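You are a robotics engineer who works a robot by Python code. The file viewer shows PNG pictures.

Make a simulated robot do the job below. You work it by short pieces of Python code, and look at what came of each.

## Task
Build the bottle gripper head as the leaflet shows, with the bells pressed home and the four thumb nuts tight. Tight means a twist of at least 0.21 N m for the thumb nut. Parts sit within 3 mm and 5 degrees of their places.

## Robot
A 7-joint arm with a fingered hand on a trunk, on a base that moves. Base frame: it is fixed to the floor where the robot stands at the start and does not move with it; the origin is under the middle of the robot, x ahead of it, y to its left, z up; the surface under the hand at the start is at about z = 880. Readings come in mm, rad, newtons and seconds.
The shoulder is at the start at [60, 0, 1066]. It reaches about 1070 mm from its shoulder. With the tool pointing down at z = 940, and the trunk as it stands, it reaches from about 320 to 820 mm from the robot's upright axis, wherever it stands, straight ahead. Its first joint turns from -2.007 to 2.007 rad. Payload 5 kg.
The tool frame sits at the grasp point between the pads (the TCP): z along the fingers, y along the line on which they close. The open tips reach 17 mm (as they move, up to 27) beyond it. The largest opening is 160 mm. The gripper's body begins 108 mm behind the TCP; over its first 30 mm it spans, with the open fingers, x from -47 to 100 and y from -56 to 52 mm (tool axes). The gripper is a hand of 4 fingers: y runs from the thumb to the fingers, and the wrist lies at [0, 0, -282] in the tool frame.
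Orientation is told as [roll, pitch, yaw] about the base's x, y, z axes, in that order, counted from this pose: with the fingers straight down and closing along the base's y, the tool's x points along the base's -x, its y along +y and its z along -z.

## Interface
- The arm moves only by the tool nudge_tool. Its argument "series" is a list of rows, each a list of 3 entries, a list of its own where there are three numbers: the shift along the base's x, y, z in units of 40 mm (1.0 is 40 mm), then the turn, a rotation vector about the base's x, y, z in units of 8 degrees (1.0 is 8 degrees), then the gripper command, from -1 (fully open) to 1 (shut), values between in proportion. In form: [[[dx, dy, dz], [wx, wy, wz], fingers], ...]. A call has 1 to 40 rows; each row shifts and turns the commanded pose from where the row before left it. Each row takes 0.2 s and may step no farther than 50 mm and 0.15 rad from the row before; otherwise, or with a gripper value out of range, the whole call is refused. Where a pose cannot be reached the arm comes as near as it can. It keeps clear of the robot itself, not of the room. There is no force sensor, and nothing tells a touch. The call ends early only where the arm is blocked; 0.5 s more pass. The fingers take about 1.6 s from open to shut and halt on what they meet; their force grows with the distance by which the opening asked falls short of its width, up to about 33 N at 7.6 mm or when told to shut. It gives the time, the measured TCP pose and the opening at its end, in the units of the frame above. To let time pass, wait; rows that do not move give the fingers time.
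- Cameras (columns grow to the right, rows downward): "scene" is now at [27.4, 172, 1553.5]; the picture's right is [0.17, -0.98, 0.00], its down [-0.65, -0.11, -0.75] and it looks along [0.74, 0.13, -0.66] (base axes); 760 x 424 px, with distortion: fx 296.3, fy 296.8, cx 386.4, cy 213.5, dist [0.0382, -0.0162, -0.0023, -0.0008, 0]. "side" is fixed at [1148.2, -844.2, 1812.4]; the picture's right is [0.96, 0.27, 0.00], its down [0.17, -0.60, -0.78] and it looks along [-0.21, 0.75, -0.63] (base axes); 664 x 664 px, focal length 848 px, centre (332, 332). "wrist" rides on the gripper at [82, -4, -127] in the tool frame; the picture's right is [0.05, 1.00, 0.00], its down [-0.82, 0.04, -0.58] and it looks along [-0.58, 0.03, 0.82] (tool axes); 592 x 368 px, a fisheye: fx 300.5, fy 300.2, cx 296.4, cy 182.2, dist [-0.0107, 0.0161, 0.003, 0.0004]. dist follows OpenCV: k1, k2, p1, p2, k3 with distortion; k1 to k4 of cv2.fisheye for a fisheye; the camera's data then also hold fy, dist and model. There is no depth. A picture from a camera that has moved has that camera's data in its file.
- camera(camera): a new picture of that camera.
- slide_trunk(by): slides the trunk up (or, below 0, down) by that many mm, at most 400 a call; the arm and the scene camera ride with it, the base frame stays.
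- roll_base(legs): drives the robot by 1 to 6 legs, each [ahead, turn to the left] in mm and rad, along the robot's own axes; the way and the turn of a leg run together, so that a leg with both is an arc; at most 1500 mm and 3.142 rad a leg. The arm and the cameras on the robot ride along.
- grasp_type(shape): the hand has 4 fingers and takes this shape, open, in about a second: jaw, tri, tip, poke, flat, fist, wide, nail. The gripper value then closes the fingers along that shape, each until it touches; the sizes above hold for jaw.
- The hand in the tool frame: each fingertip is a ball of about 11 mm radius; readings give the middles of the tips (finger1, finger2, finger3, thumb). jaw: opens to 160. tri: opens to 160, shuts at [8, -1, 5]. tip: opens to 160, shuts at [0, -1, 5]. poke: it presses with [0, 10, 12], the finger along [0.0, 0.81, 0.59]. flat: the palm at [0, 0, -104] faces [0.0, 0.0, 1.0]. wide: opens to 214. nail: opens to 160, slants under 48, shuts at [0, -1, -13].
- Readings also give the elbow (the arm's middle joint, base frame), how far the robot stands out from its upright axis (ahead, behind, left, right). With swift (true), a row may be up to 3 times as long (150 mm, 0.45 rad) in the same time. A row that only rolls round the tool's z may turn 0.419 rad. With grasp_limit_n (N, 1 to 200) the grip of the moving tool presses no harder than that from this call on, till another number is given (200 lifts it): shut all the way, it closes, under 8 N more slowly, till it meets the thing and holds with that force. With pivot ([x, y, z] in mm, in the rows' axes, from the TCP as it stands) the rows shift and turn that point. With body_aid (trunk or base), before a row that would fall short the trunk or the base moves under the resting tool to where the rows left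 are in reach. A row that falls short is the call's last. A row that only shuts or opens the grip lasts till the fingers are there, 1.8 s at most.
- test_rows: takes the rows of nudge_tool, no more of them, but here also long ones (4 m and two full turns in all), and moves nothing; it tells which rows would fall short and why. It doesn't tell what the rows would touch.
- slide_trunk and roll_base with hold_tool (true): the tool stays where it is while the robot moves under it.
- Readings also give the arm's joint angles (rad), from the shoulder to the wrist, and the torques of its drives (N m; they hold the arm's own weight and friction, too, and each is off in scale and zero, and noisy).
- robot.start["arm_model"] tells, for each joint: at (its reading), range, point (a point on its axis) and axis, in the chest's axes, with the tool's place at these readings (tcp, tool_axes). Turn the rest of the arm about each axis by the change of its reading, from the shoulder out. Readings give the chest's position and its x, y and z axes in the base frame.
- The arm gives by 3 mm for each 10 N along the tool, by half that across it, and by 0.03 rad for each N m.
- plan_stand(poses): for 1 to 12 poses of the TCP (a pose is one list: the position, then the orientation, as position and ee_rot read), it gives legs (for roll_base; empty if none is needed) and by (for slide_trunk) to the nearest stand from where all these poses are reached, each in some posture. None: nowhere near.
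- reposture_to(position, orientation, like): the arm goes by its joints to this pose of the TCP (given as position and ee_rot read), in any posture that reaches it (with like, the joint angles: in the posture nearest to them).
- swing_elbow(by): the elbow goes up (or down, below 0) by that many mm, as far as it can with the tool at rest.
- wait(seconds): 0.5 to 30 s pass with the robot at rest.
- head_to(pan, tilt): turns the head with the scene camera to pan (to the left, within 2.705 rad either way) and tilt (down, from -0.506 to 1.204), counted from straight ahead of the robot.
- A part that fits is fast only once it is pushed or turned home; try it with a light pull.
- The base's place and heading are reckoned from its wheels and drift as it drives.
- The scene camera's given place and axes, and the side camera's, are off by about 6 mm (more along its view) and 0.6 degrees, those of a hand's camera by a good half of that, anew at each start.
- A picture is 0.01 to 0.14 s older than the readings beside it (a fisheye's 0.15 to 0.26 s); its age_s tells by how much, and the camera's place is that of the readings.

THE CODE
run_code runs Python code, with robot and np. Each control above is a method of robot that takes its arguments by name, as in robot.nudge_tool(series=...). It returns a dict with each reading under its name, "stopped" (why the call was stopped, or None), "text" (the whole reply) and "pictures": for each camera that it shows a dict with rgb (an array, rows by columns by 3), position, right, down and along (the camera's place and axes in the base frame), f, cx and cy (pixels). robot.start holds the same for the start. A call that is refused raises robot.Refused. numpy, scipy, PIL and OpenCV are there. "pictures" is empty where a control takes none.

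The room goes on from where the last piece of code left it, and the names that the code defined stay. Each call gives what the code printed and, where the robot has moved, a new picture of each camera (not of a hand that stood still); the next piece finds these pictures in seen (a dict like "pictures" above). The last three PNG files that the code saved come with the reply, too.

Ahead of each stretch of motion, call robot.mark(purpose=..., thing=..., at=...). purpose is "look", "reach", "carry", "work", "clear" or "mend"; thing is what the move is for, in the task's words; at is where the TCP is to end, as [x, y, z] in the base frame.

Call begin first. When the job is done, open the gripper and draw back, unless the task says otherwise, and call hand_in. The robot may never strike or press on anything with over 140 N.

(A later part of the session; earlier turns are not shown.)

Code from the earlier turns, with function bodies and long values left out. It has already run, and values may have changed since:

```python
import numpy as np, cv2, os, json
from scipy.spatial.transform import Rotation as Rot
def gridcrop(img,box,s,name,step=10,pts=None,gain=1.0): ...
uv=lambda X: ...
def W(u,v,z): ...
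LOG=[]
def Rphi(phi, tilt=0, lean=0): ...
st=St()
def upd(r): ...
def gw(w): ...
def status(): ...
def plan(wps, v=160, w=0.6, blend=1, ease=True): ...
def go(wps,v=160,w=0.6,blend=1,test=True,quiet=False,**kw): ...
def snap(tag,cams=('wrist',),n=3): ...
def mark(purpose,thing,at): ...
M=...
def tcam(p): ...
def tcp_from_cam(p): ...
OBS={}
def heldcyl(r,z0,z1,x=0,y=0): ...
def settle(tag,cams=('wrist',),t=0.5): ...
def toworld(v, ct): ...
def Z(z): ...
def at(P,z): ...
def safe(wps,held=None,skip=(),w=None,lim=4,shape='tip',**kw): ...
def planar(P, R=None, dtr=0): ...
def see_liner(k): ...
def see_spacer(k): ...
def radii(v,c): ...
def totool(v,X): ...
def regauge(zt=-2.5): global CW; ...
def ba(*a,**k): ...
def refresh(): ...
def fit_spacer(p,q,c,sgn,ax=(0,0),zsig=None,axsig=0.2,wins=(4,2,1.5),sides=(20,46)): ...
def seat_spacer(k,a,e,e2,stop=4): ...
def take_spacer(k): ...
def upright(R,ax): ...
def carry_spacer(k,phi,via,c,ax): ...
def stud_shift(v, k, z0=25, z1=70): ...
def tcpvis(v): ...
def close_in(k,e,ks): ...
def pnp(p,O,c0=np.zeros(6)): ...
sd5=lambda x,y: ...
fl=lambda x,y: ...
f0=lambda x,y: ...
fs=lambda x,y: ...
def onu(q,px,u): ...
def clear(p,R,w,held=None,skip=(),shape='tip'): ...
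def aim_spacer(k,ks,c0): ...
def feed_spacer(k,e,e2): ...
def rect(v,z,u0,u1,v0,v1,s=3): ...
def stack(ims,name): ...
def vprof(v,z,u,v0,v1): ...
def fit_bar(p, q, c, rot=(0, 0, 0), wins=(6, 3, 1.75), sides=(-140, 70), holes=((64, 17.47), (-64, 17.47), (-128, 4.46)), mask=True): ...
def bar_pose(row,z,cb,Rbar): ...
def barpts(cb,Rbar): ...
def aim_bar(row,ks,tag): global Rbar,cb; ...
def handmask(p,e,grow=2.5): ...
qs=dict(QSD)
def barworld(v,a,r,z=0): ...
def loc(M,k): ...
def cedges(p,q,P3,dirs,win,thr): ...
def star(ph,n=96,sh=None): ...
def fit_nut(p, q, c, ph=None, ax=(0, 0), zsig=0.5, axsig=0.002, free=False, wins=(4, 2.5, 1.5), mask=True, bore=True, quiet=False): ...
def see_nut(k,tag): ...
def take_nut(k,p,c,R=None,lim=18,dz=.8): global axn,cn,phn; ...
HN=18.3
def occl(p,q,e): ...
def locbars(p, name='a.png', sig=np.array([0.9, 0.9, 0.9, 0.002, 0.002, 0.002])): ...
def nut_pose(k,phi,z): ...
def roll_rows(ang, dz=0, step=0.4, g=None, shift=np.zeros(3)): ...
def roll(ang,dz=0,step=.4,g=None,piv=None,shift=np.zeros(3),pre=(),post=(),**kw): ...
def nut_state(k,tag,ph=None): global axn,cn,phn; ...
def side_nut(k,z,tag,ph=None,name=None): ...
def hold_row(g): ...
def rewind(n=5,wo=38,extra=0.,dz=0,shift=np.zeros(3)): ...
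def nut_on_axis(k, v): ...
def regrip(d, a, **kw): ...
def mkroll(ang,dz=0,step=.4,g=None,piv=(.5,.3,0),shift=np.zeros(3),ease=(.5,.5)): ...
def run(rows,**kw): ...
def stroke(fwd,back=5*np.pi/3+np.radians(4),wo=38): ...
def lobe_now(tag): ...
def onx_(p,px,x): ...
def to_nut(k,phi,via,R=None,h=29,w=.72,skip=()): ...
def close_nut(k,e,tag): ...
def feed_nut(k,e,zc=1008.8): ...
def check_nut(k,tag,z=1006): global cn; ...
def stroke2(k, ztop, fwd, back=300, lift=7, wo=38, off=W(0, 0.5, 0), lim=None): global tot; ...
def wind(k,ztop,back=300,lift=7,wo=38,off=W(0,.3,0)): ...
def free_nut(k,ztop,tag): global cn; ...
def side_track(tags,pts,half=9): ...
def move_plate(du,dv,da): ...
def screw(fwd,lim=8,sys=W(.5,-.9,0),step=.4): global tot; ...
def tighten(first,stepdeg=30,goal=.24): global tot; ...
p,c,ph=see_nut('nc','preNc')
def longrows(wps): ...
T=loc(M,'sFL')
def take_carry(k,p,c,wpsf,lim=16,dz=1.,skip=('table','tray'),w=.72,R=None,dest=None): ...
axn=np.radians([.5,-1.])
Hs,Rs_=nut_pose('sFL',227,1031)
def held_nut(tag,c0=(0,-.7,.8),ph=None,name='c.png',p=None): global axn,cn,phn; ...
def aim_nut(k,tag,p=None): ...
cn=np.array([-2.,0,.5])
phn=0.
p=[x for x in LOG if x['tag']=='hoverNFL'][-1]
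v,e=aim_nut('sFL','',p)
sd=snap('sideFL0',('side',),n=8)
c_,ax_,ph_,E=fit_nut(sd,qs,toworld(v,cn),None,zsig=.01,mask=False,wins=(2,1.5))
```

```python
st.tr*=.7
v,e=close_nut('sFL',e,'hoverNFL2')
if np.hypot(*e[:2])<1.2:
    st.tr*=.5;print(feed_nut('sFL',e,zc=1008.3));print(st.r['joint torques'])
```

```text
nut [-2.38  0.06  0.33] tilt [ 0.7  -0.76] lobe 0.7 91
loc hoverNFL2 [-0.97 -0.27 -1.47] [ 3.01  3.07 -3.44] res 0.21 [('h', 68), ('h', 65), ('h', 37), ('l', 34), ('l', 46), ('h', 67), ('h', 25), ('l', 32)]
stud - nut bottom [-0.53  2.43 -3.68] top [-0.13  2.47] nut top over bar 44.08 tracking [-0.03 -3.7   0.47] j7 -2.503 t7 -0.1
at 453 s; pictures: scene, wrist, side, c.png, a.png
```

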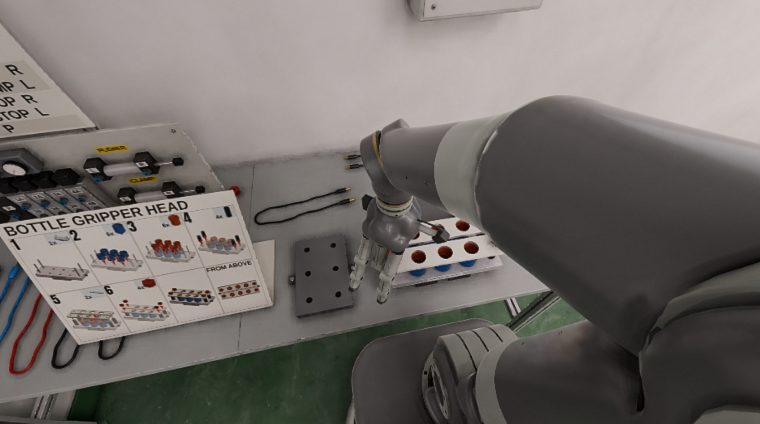

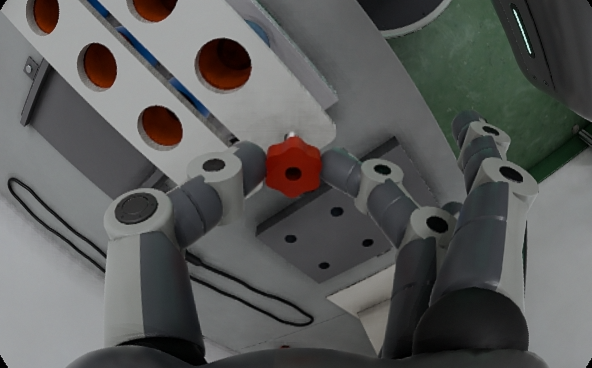

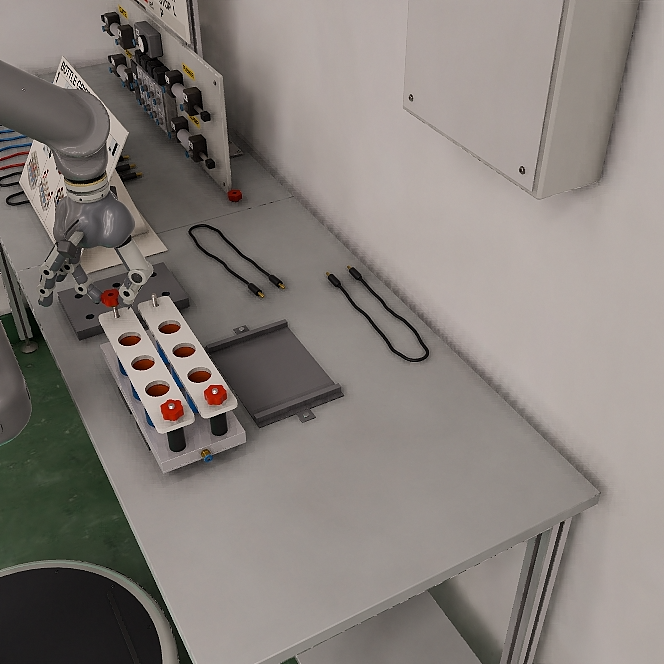

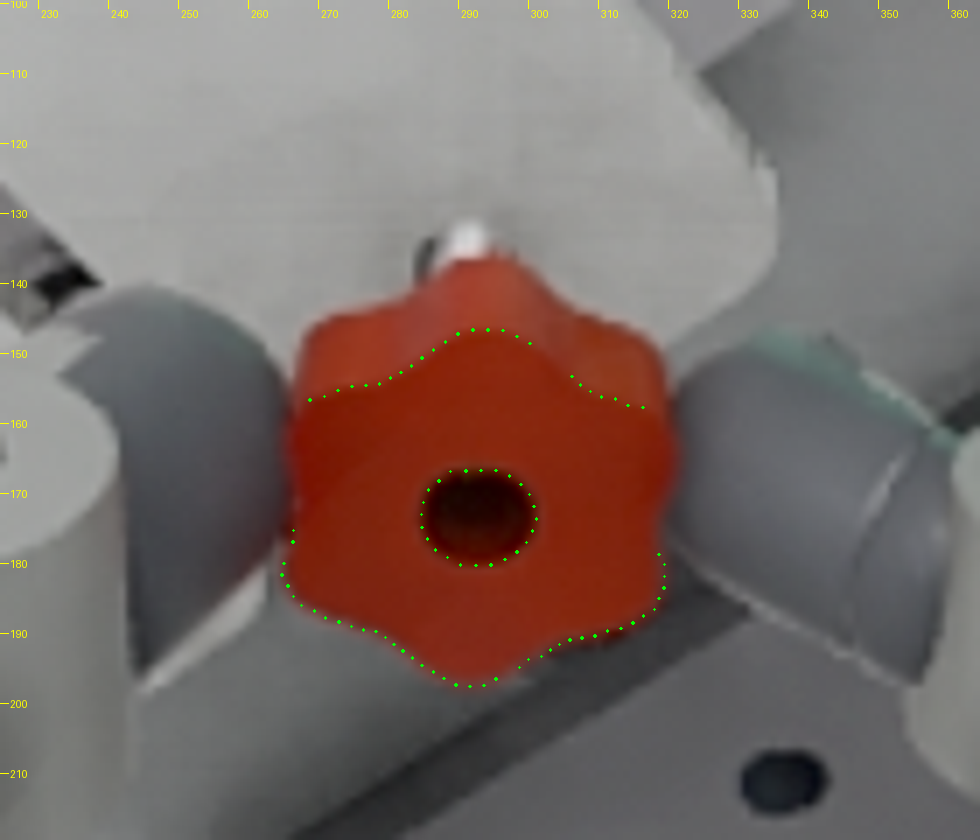

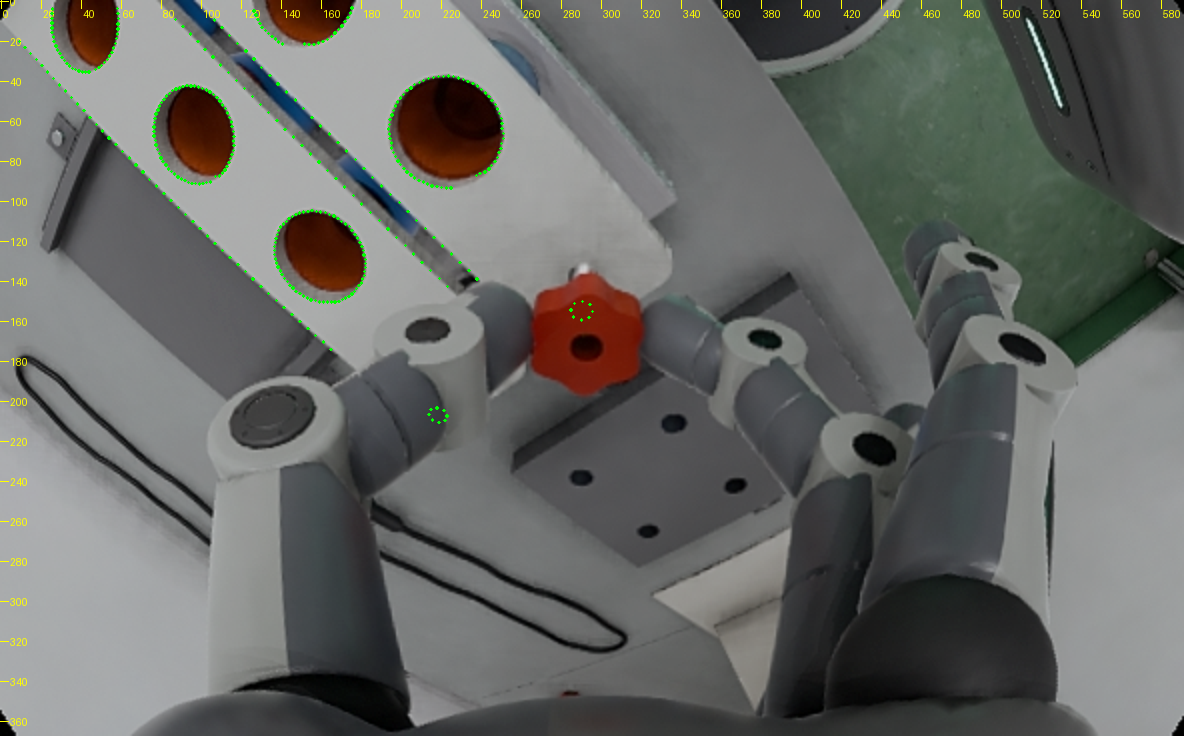

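```python
st.cp=st.cp+W(0,-2.5,0);st.tr=(st.tr-W(0,-2.5,0))*.4
v,e=close_nut('sFL',e+Z(.5),'hoverNFL3')
if np.hypot(*e[:2])<1.1:
    st.tr*=.3;print(feed_nut('sFL',e,zc=1008.3));print(st.r['joint torques'])
```

```text
nut [-2.18  0.05 -0.01] tilt [ 0.78 -0.42] lobe 1.0 92
loc hoverNFL3 [-0.58 -0.03 -0.19] [ 2.12  3.46 -2.09] res 0.25 [('h', 68), ('h', 65), ('h', 35), ('l', 33), ('l', 46), ('h', 66), ('h', 23), ('l', 31)]
stud - nut bottom [-0.7   1.05 -4.03] top [-0.35  0.98] nut top over bar 44.42 tracking [ 0.57 -1.67  0.53] j7 -2.503 t7 -0.09
at 454 s; pictures: scene, wrist, side, c.png, a.png
```

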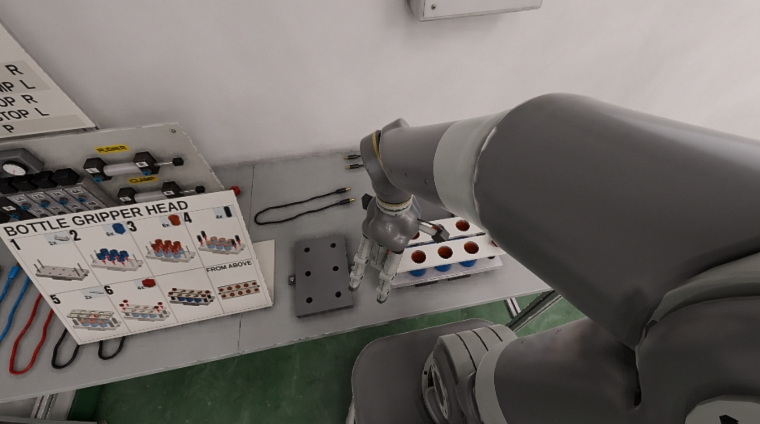

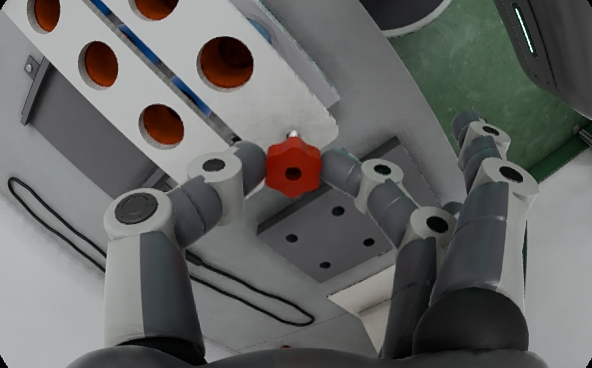

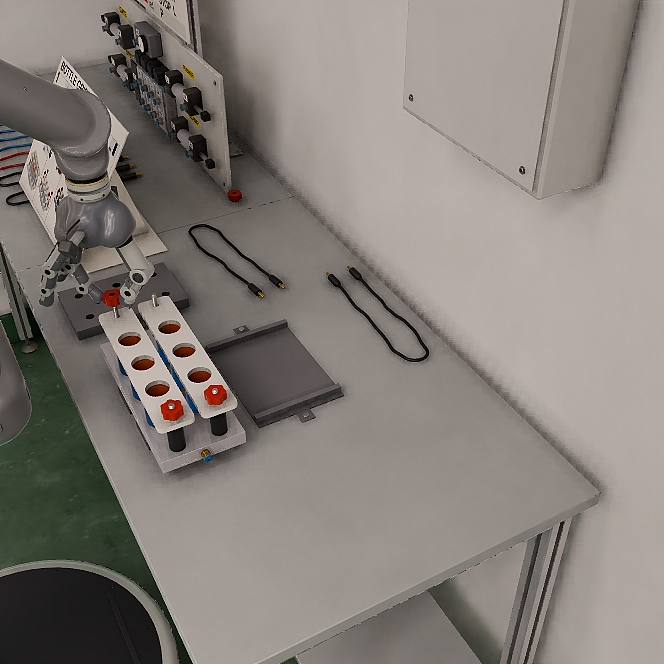

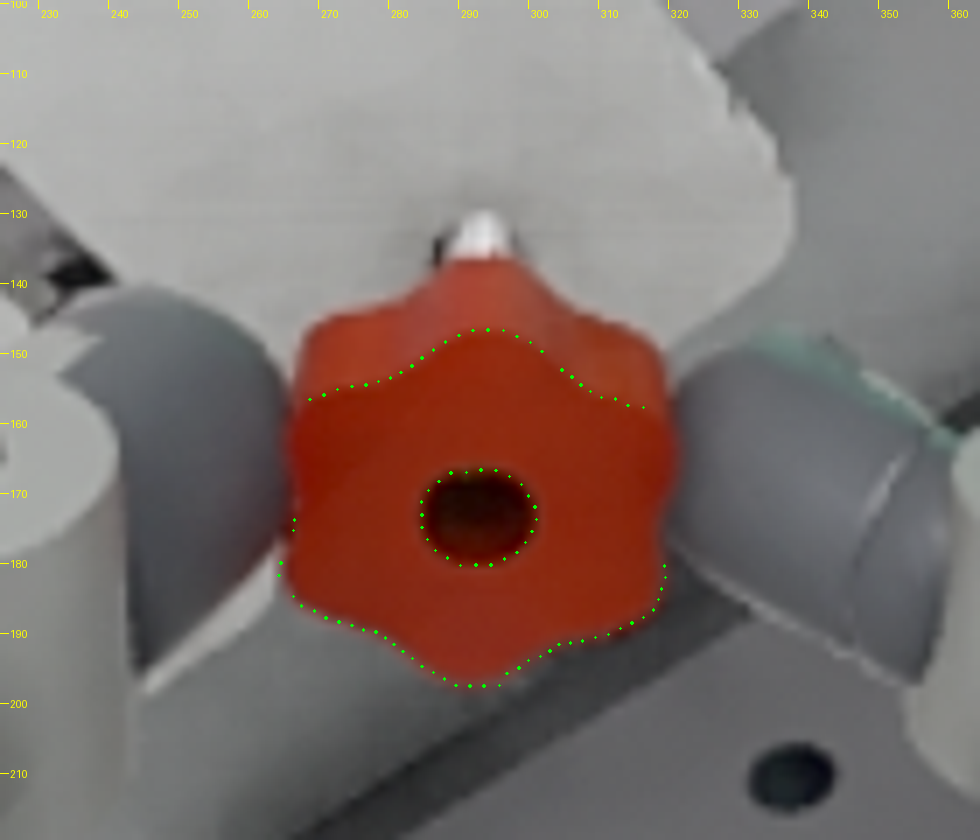

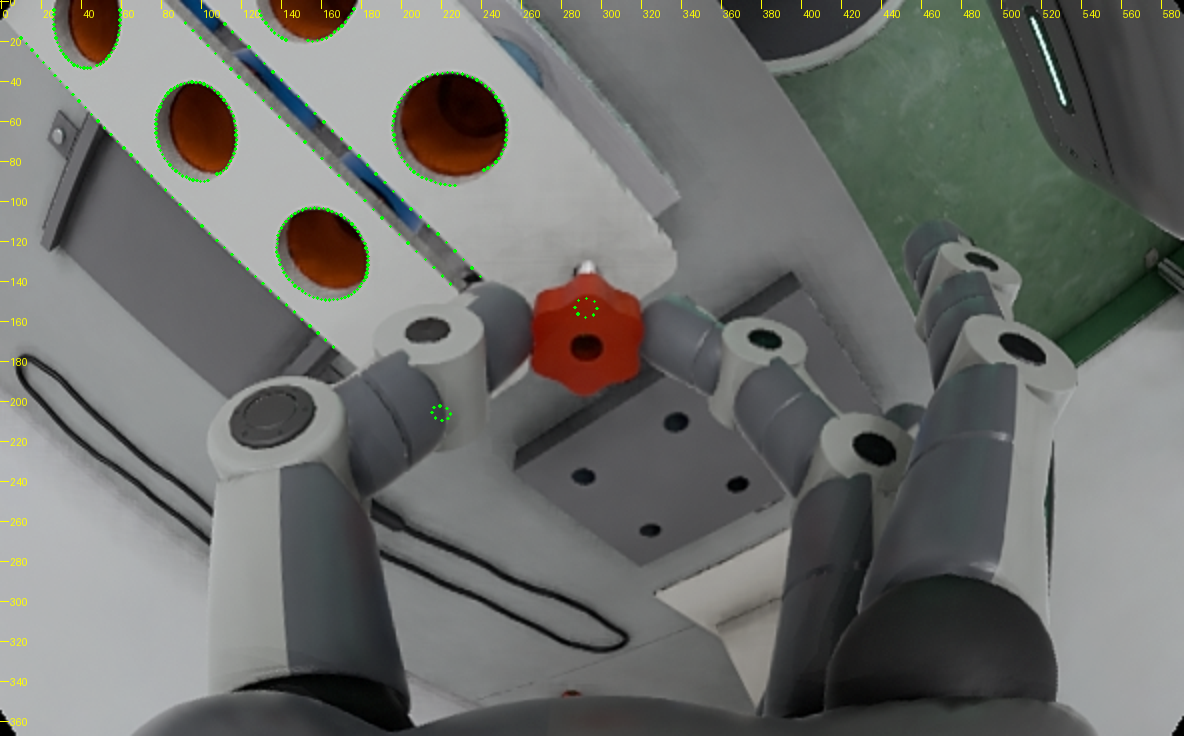

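```python
def feed_nut(k,e,zc=1008.3):
    c0=cn.copy();d=np.array([e[0],e[1],0])
    go([(st.cp+d+Z(-2),None,None,8),(st.cp+d+Z(e[2]-5),None,None,11)])
    v,e=aim_nut(k,'feed'+k)
    if e[2]<3 or np.hypot(*axn)>np.radians(6) or abs(cn[2]-c0[2])>2.2: print('NOT IN');return False
    d=loc(M,k)-toworld(v,cn+[0,0,5]);d=np.clip(d*.7,-.7,.7)
    go([(at(st.cp+d,zc-np.clip(st.tr[2],-1.5,1.5)),None,None,14)]);v,e=aim_nut(k,'thread'+k);return True
print(feed_nut('sFL',W(-.45,.7,e[2]),1008.6));print(st.r['joint torques'])
```

```text
tcp [ 310.54  456.79 1021.  ] phi -133.1 err [0.92 0.59 0.29] rerr(mrad) [ 1. -1. -1.] w 26.9 q [0.005, -0.222, 0.225, 2.499, -0.206, 1.005, -2.485] stop None
nut [-3.06  0.5   0.25] tilt [5.99 0.04] lobe 1.9 87
loc feedsFL [-0.17  0.96  0.52] [ 1.79  4.17 -1.68] res 0.23 [('h', 71), ('h', 68), ('h', 35), ('l', 33), ('l', 42), ('h', 66), ('h', 24), ('l', 30)]
stud - nut bottom [-0.38 -0.12  5.48] top [ 1.07 -1.42] nut top over bar 34.82 tracking [ 0.55 -0.24  0.21] j7 -2.485 t7 -0.08
tcp [ 310.51  455.44 1010.4 ] phi -133.1 err [ 0.53 -0.12  2.01] rerr(mrad) [ 2. -2. -1.] w 27.4 q [0.003, -0.201, 0.227, 2.517, -0.195, 0.956, -2.468] stop None
nut [-3.15  0.47  0.91] tilt [ 1.44 -0.29] lobe 1.3 88
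loc threadsFL [-0.45  0.57 -0.59] [ 1.9   3.55 -2.61] res 0.23 [('h', 72), ('h', 71), ('h', 40), ('l', 35), ('l', 37), ('h', 68), ('h', 25), ('l', 30)]
stud - nut bottom [-0.05 -0.5  17.89] top [ 0.42 -0.75] nut top over bar 22.50 tracking [ 0.88 -0.36  0.87] j7 -2.466 t7 -0.05
True
[-0.61, -4.05, -1.84, -7.96, 0.0, -0.19, -0.05]
at 459 s; pictures: scene, wrist, side, c.png, a.png
```

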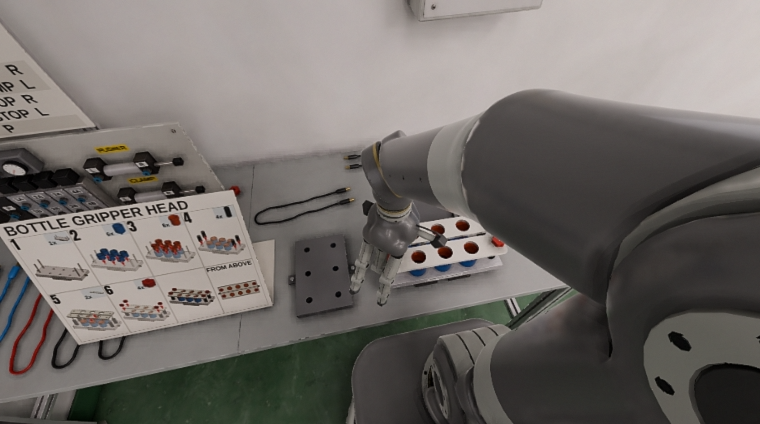

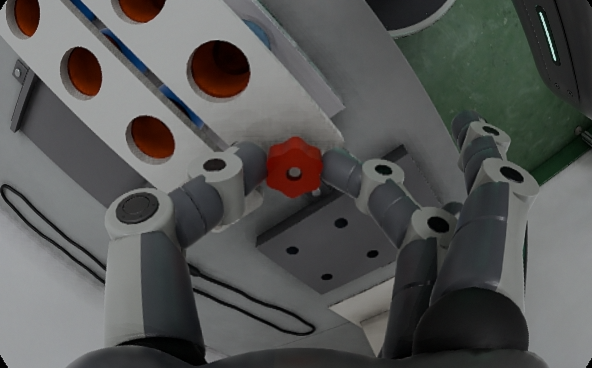

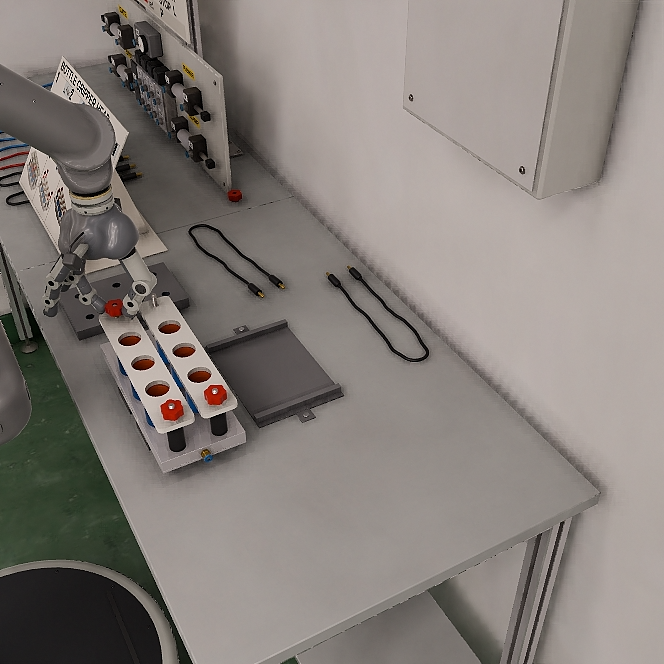

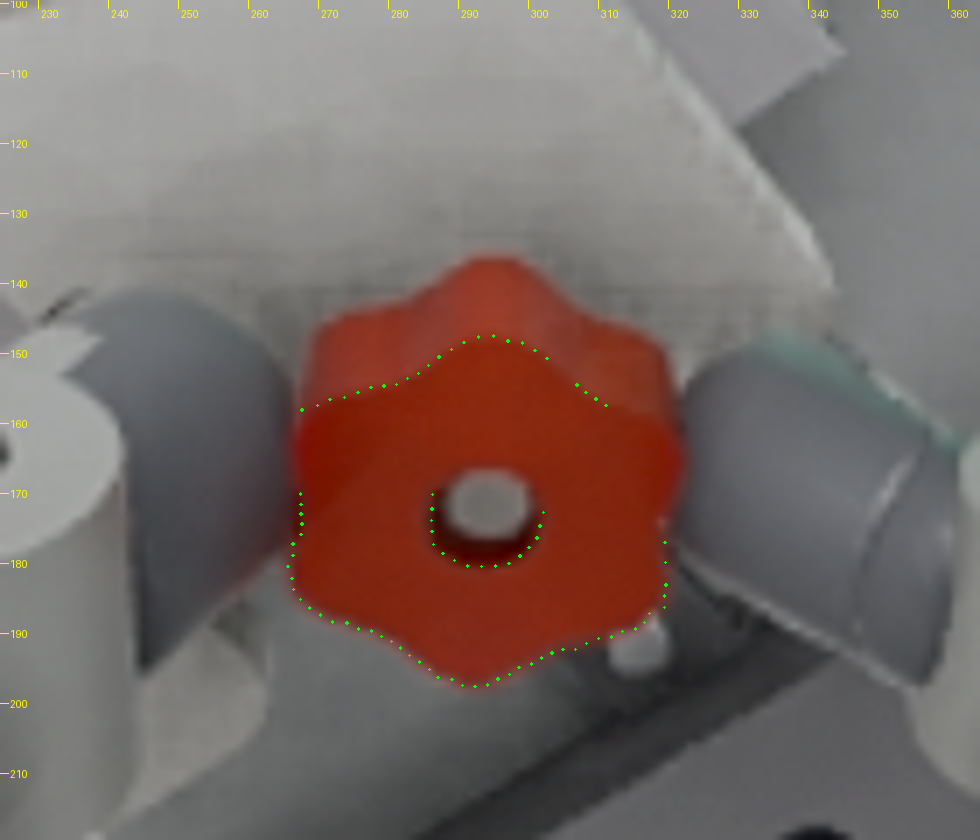

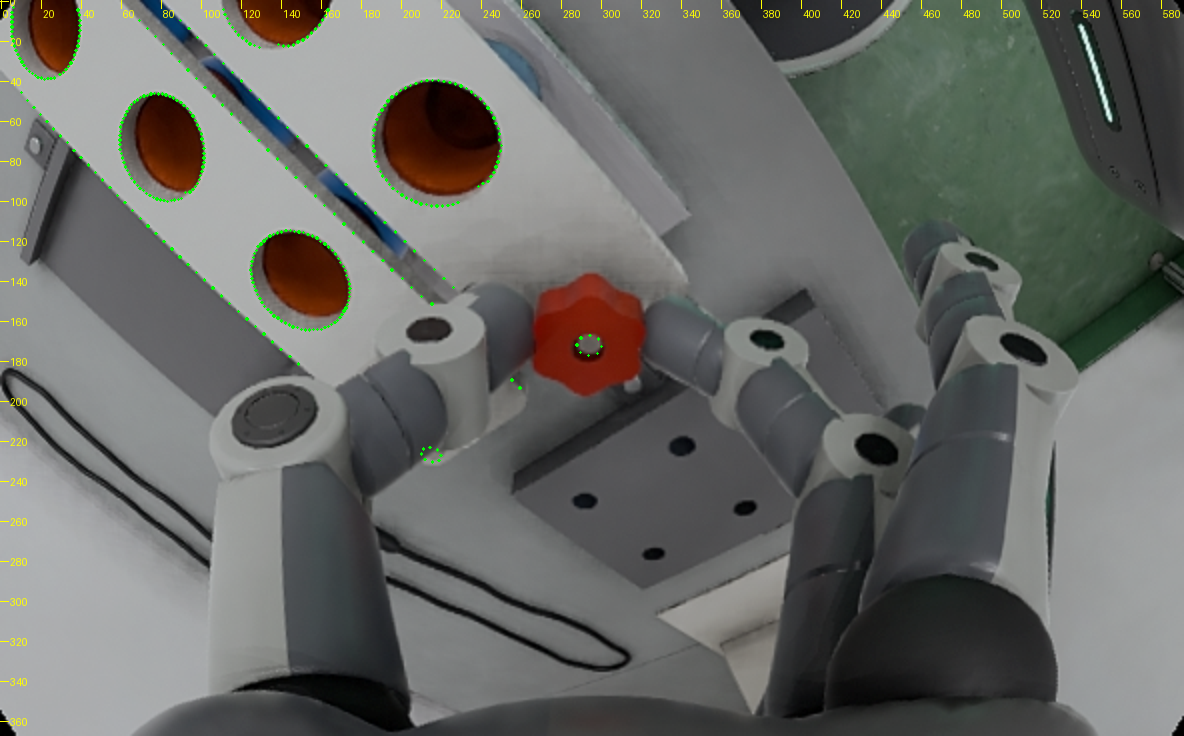

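```python
def run(rows,**kw):
    try: r=robot.nudge_tool(series=rows,**kw)
    except robot.Refused as ex:
        print('refused:',ex);r=robot.nudge_tool(series=rows,swift=True,**kw)
    upd(r);status();print('t7',r['joint torques'][6]);return r
mark('work','thumb nut',at(loc(M,'sFL'),1004))
snap('sideFLa',('side',),n=6)
d=W(.2,-.3,-1.4);ax=st.cR[:,2];rows=[[(d/40).tolist(),[0,0,0],1.]];st.cp=st.cp+d
run(rows+mkroll(np.radians(302),-1.05,piv=(-2.7,.45,0),step=.36),grasp_limit_n=10);tot=302
c,a,h=check_nut('sFL','FL1',1006.5)
PX=[(165,467),(242,435),(207,456),(215,416),(306,415)]
side_track(['sideBR6','sideFLa','sideFL1'],PX);
```

```text
tcp [ 310.37  457.78 1006.8 ] phi -75.5 err [-0.02 -0.13  0.86] rerr(mrad) [ 1. -4. -9.] w 26.6 q [0.693, -0.288, 0.84, 2.515, 0.023, 0.983, 2.557] stop None
t7 0.02
loc FL1 [-0.12  0.1  -0.59] [ 0.53  3.8  -4.82] res 0.27 [('h', 45), ('l', 20), ('l', 19), ('h', 65), ('l', 20), ('l', 18)]
turns 0.84 lobe -5.0 nut in tool [-3.28  1.2   6.41] over bar 13.42 tracking [ 1.35 -0.4  -0.27] t7 -0.04 j7 2.557
side: nut top over bar 20.10 off [0.09 0.46] lobe 18.8 78
sideFLa [ 0.03 -0.03] [-0.04 -0.07] [-0.02  0.  ] [-0.07 -0.07] [-0.12 -0.05]
sideFL1 [-0.05  0.01] [-0.05 -0.07] [-0.02  0.02] [-0.   -0.05] [-0.14 -0.07]
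at 463 s; pictures: scene, wrist, side, c.png, b.png
```

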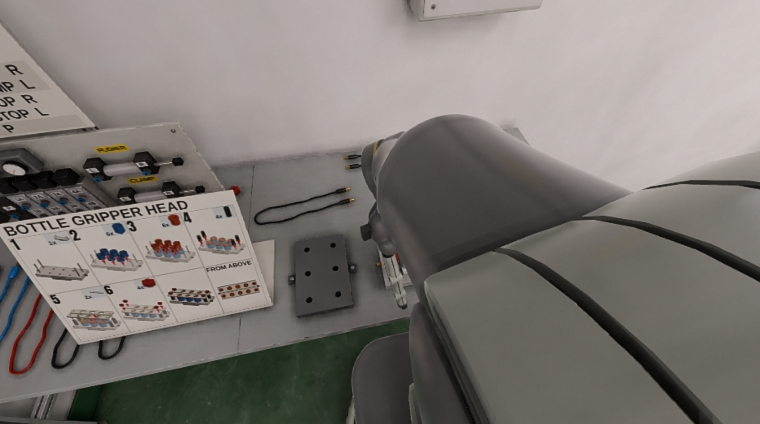

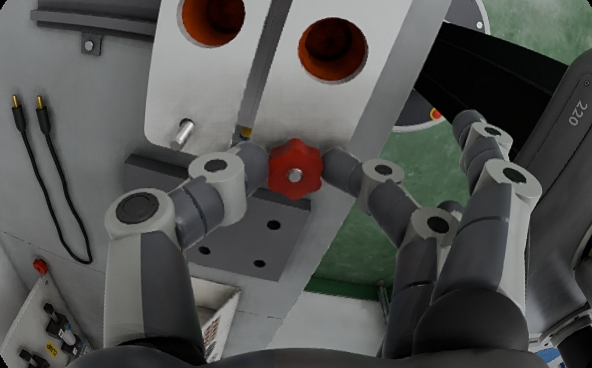

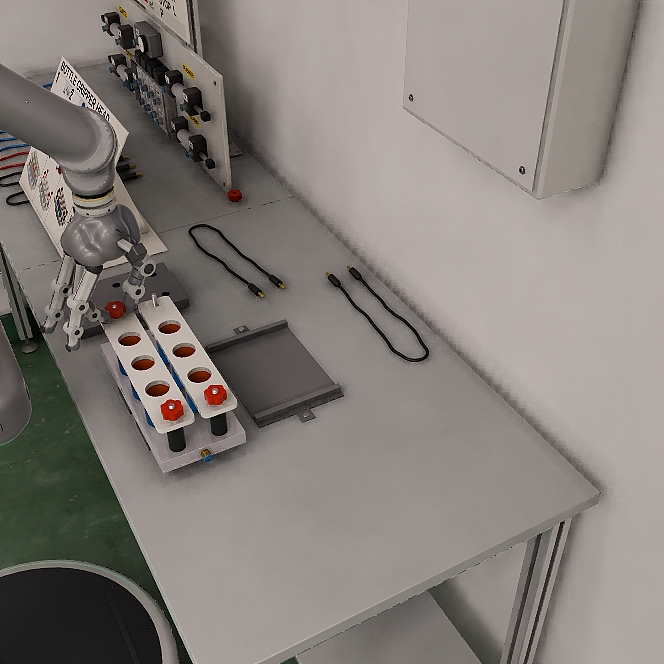

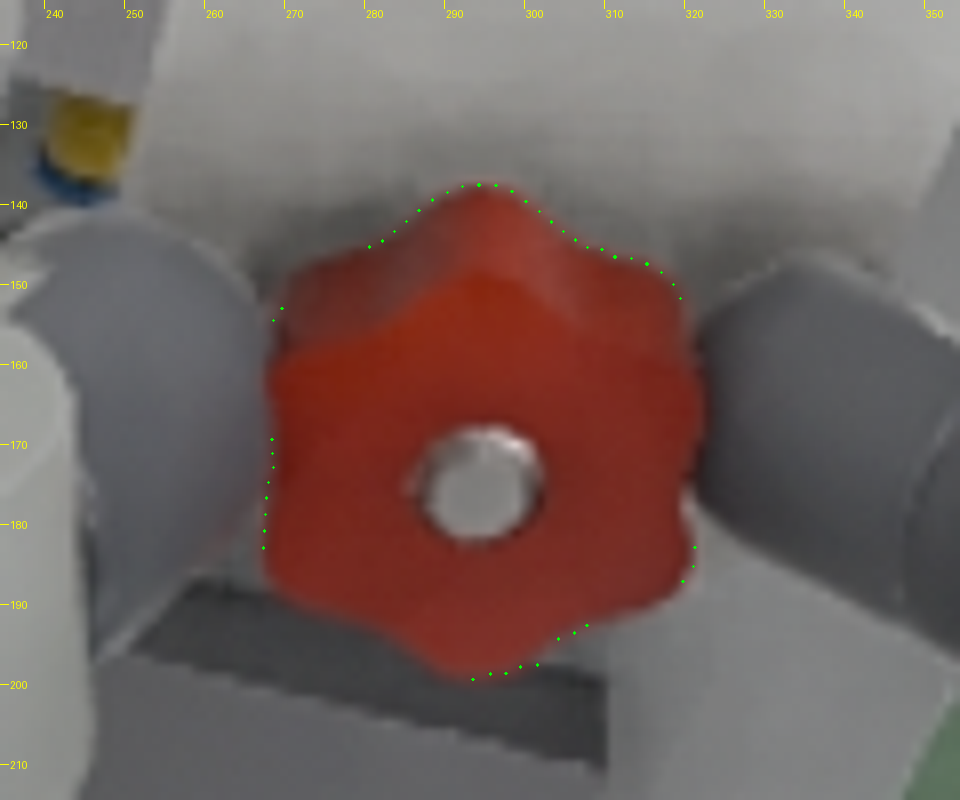

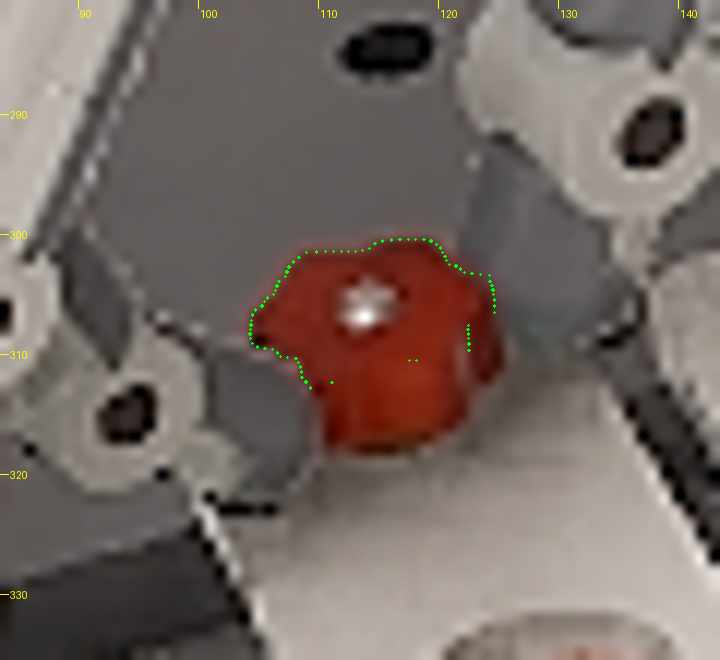

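```python
def nut_near(p,k,ztop,name='a.png'):
    global cn
    p['held']=(21,-5,14);v=locbars(p,name);c0=totool(v,at(loc(M,k),ztop))
    cn,ax,ph,E=fit_nut(p,tcam(p),c0,None,zsig=.05,axsig=.01,bore=False,quiet=True,wins=(2.5,2,1.5));a=(np.degrees(ph)+30)%60-30
    gridcrop(p['rgb'],(235,115,355,215),8,'c.png',10,E,1.4);st.tr=tcpvis(v)-st.cp
    print('turns %.2f'%(tot/360),'nut in tool',cn,'stud in tool',c0,'lobe %.1f'%a,len(E),'tracking',uv(st.tr),'t7',st.r['joint torques'][6]);return a,v
def free_nut(k,ztop,tag): return nut_near(settle(tag),k,ztop)[0]
def check_nut(k,tag,ztop):
    a,v=nut_near(settle(tag),k,ztop,None);z,_=side_nut(k,ztop-1,'side'+tag,name='b.png');return a,z-M['pz']-59.9
a,v=nut_near([x for x in LOG if x['tag']=='FL1' and x['cam']=='wrist'][-1],'sFL',1006.9,None)
wind('sFL',1006.9,back=300-a,lift=1,off=W(-.5,.3,0))
a=free_nut('sFL',1006.9,'FL1b')
```

```text
loc FL1 [-0.12  0.1  -0.59] [ 0.53  3.8  -4.82] res 0.27 [('h', 45), ('l', 20), ('l', 19), ('h', 65), ('l', 20), ('l', 18)]
turns 0.84 nut in tool [-2.49  0.71 -1.22] stud in tool [-3.3   0.42 -1.23] lobe -2.4 49 tracking [ 1.35 -0.4  -0.27] t7 -0.04
tcp [ 308.3   455.88 1008.7 ] phi -132.5 err [ 0.18 -1.03  1.2 ] rerr(mrad) [ 1. -1.  2.] w 37.0 q [-0.239, -0.19, 0.007, 2.515, -0.251, 0.949, -2.409] stop None
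t7 -0.2
loc FL1b [-0.95  0.61  0.08] [ 2.13  4.09 -4.07] res 0.24 [('h', 72), ('h', 71), ('h', 33), ('l', 31), ('l', 36), ('h', 67), ('h', 22), ('l', 27)]
turns 0.84 nut in tool [0.74 0.83 0.92] stud in tool [-0.07  0.58  0.91] lobe 0.5 86 tracking [ 0.97 -0.27  0.31] t7 0.0
at 468 s; pictures: scene, wrist, side, a.png, c.png
```

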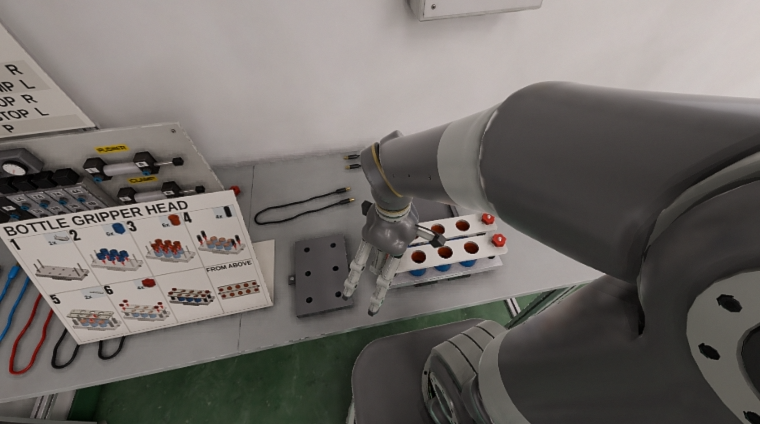

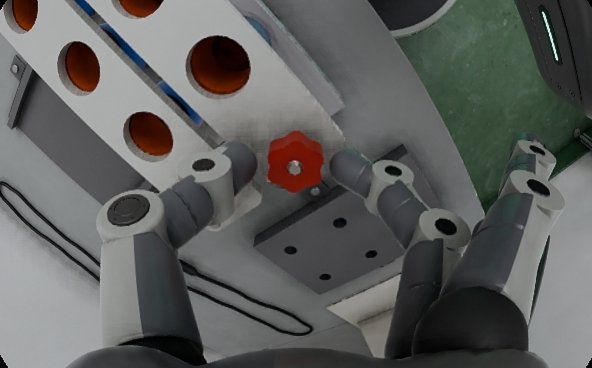

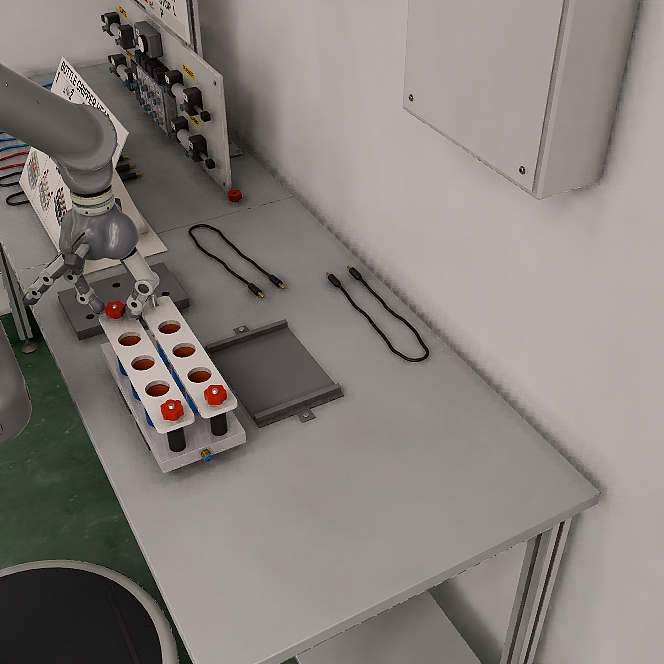

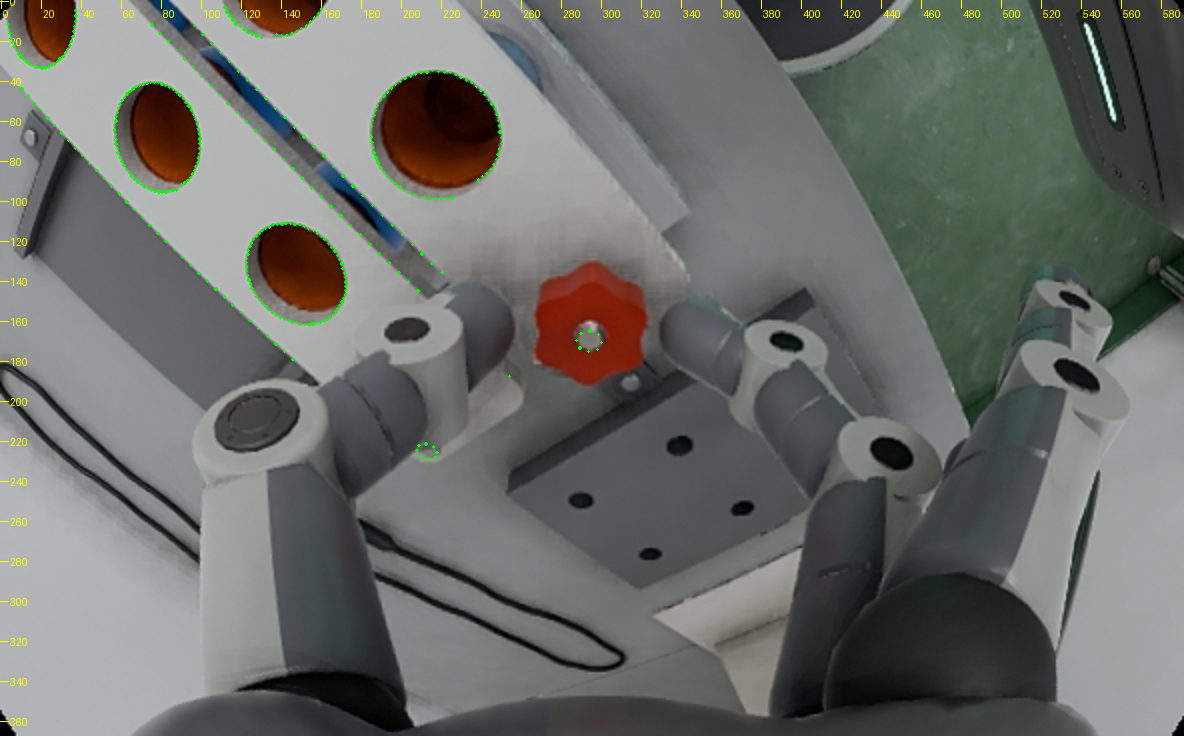

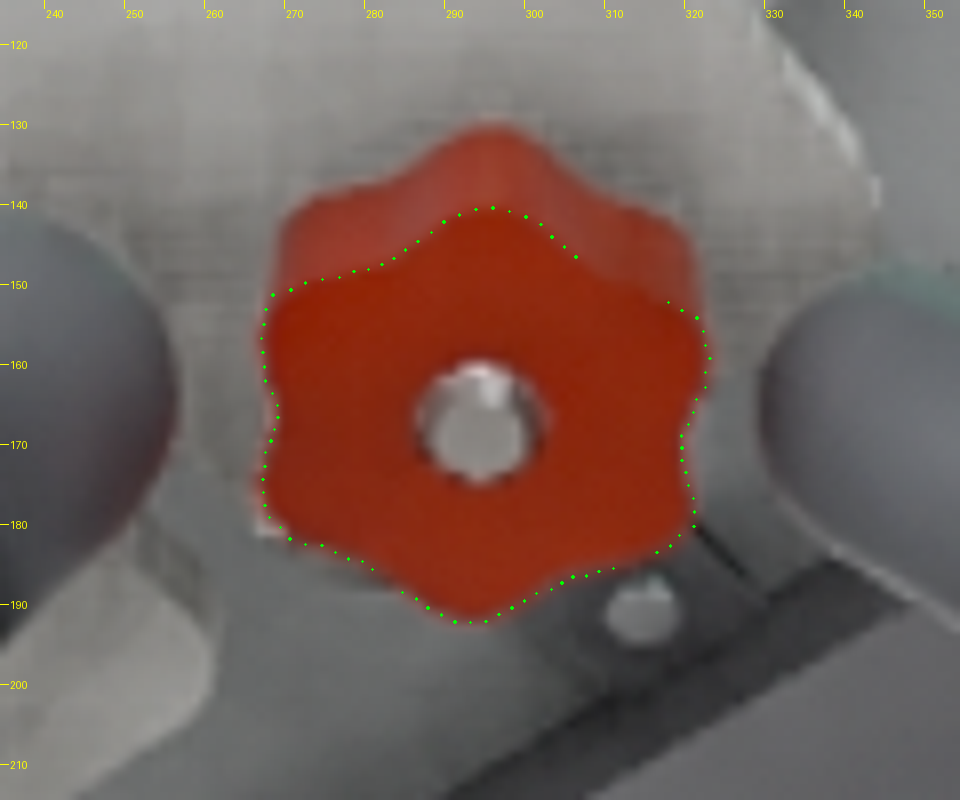

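```python
SYS=W(.8,-.3,0)
screw(300,lim=10,sys=SYS)
a,h=check_nut('sFL','FL2',1005.8);side_track(['sideFLa','sideFL2'],PX)
assert abs(a)<11 and st.r['joint torques'][6]<.1 and 18<h<20
wind('sFL',1005.8,back=300-a,lift=1,off=W(-.5,.3,0))
a=free_nut('sFL',1005.8,'FL2b');assert np.hypot(*cn[:2])<2.5 and abs(a)<8
screw(302,lim=10,sys=SYS)
a,h=check_nut('sFL','FL3',1004.7);side_track(['sideFLa','sideFL3'],PX);
```

```text
tcp [ 307.62  457.63 1006.8 ] phi -72.6 err [0.23 1.27 0.34] rerr(mrad) [-2. -1.  0.] w 25.2 q [0.632, -0.272, 0.799, 2.515, 0.0, 0.977, 2.548] stop None
t7 -0.07
loc FL2 [ 0.72 -0.32  0.03] [ 0.57  2.8  -2.89] res 0.27 [('h', 36), ('l', 20), ('l', 17), ('h', 66), ('l', 19), ('l', 18)]
turns 1.67 nut in tool [1.07 0.69 0.33] stud in tool [0.45 0.1  0.32] lobe -2.8 50 tracking [ 0.81 -0.16 -0.34] t7 -0.04
side: nut top over bar 19.42 off [0.12 0.61] lobe 21.1 75
sideFL2 [-0.01  0.01] [-0.01 -0.  ] [-0.01 -0.  ] [-0.01  0.06] [-0.02 -0.02]
tcp [ 307.39  458.12 1007.1 ] phi -129.4 err [-0.71  1.21  0.7 ] rerr(mrad) [ 2. -3.  9.] w 36.0 q [-0.202, -0.185, 0.045, 2.517, -0.243, 0.941, -2.461] stop None
t7 -0.03
loc FL2b [-0.33 -0.8  -0.26] [ 2.22  4.34 -4.11] res 0.22 [('h', 72), ('h', 70), ('h', 24), ('l', 30), ('l', 37), ('h', 67), ('h', 11), ('l', 25)]
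turns 1.67 nut in tool [1.47 0.15 0.8 ] stud in tool [ 0.62 -0.02  0.79] lobe 0.4 88 tracking [ 0.06 -0.28  0.18] t7 -0.03
tcp [ 306.27  455.33 1004.7 ] phi -71.8 err [-0.4  -0.18 -0.65] rerr(mrad) [ 1. -4.  0.] w 24.8 q [0.611, -0.271, 0.785, 2.52, -0.002, 0.969, 2.545] stop None
t7 -0.06
loc FL3 [-0.8  -0.35  0.68] [ 0.34  1.83 -3.64] res 0.30 [('h', 33), ('l', 20), ('l', 16), ('h', 66), ('l', 19), ('l', 18)]
turns 2.51 nut in tool [2.27 0.3  0.37] stud in tool [ 1.71 -0.22  0.36] lobe -2.4 49 tracking [ 0.44 -0.02 -0.3 ] t7 -0.13
side: nut top over bar 18.65 off [0.12 0.61] lobe 20.0 77
sideFL3 [-0.06  0.05] [0. 0.] [ 0.02 -0.01] [0.06 0.01] [-0.02 -0.01]
at 483 s; pictures: scene, wrist, side, a.png, c.png, b.png
```

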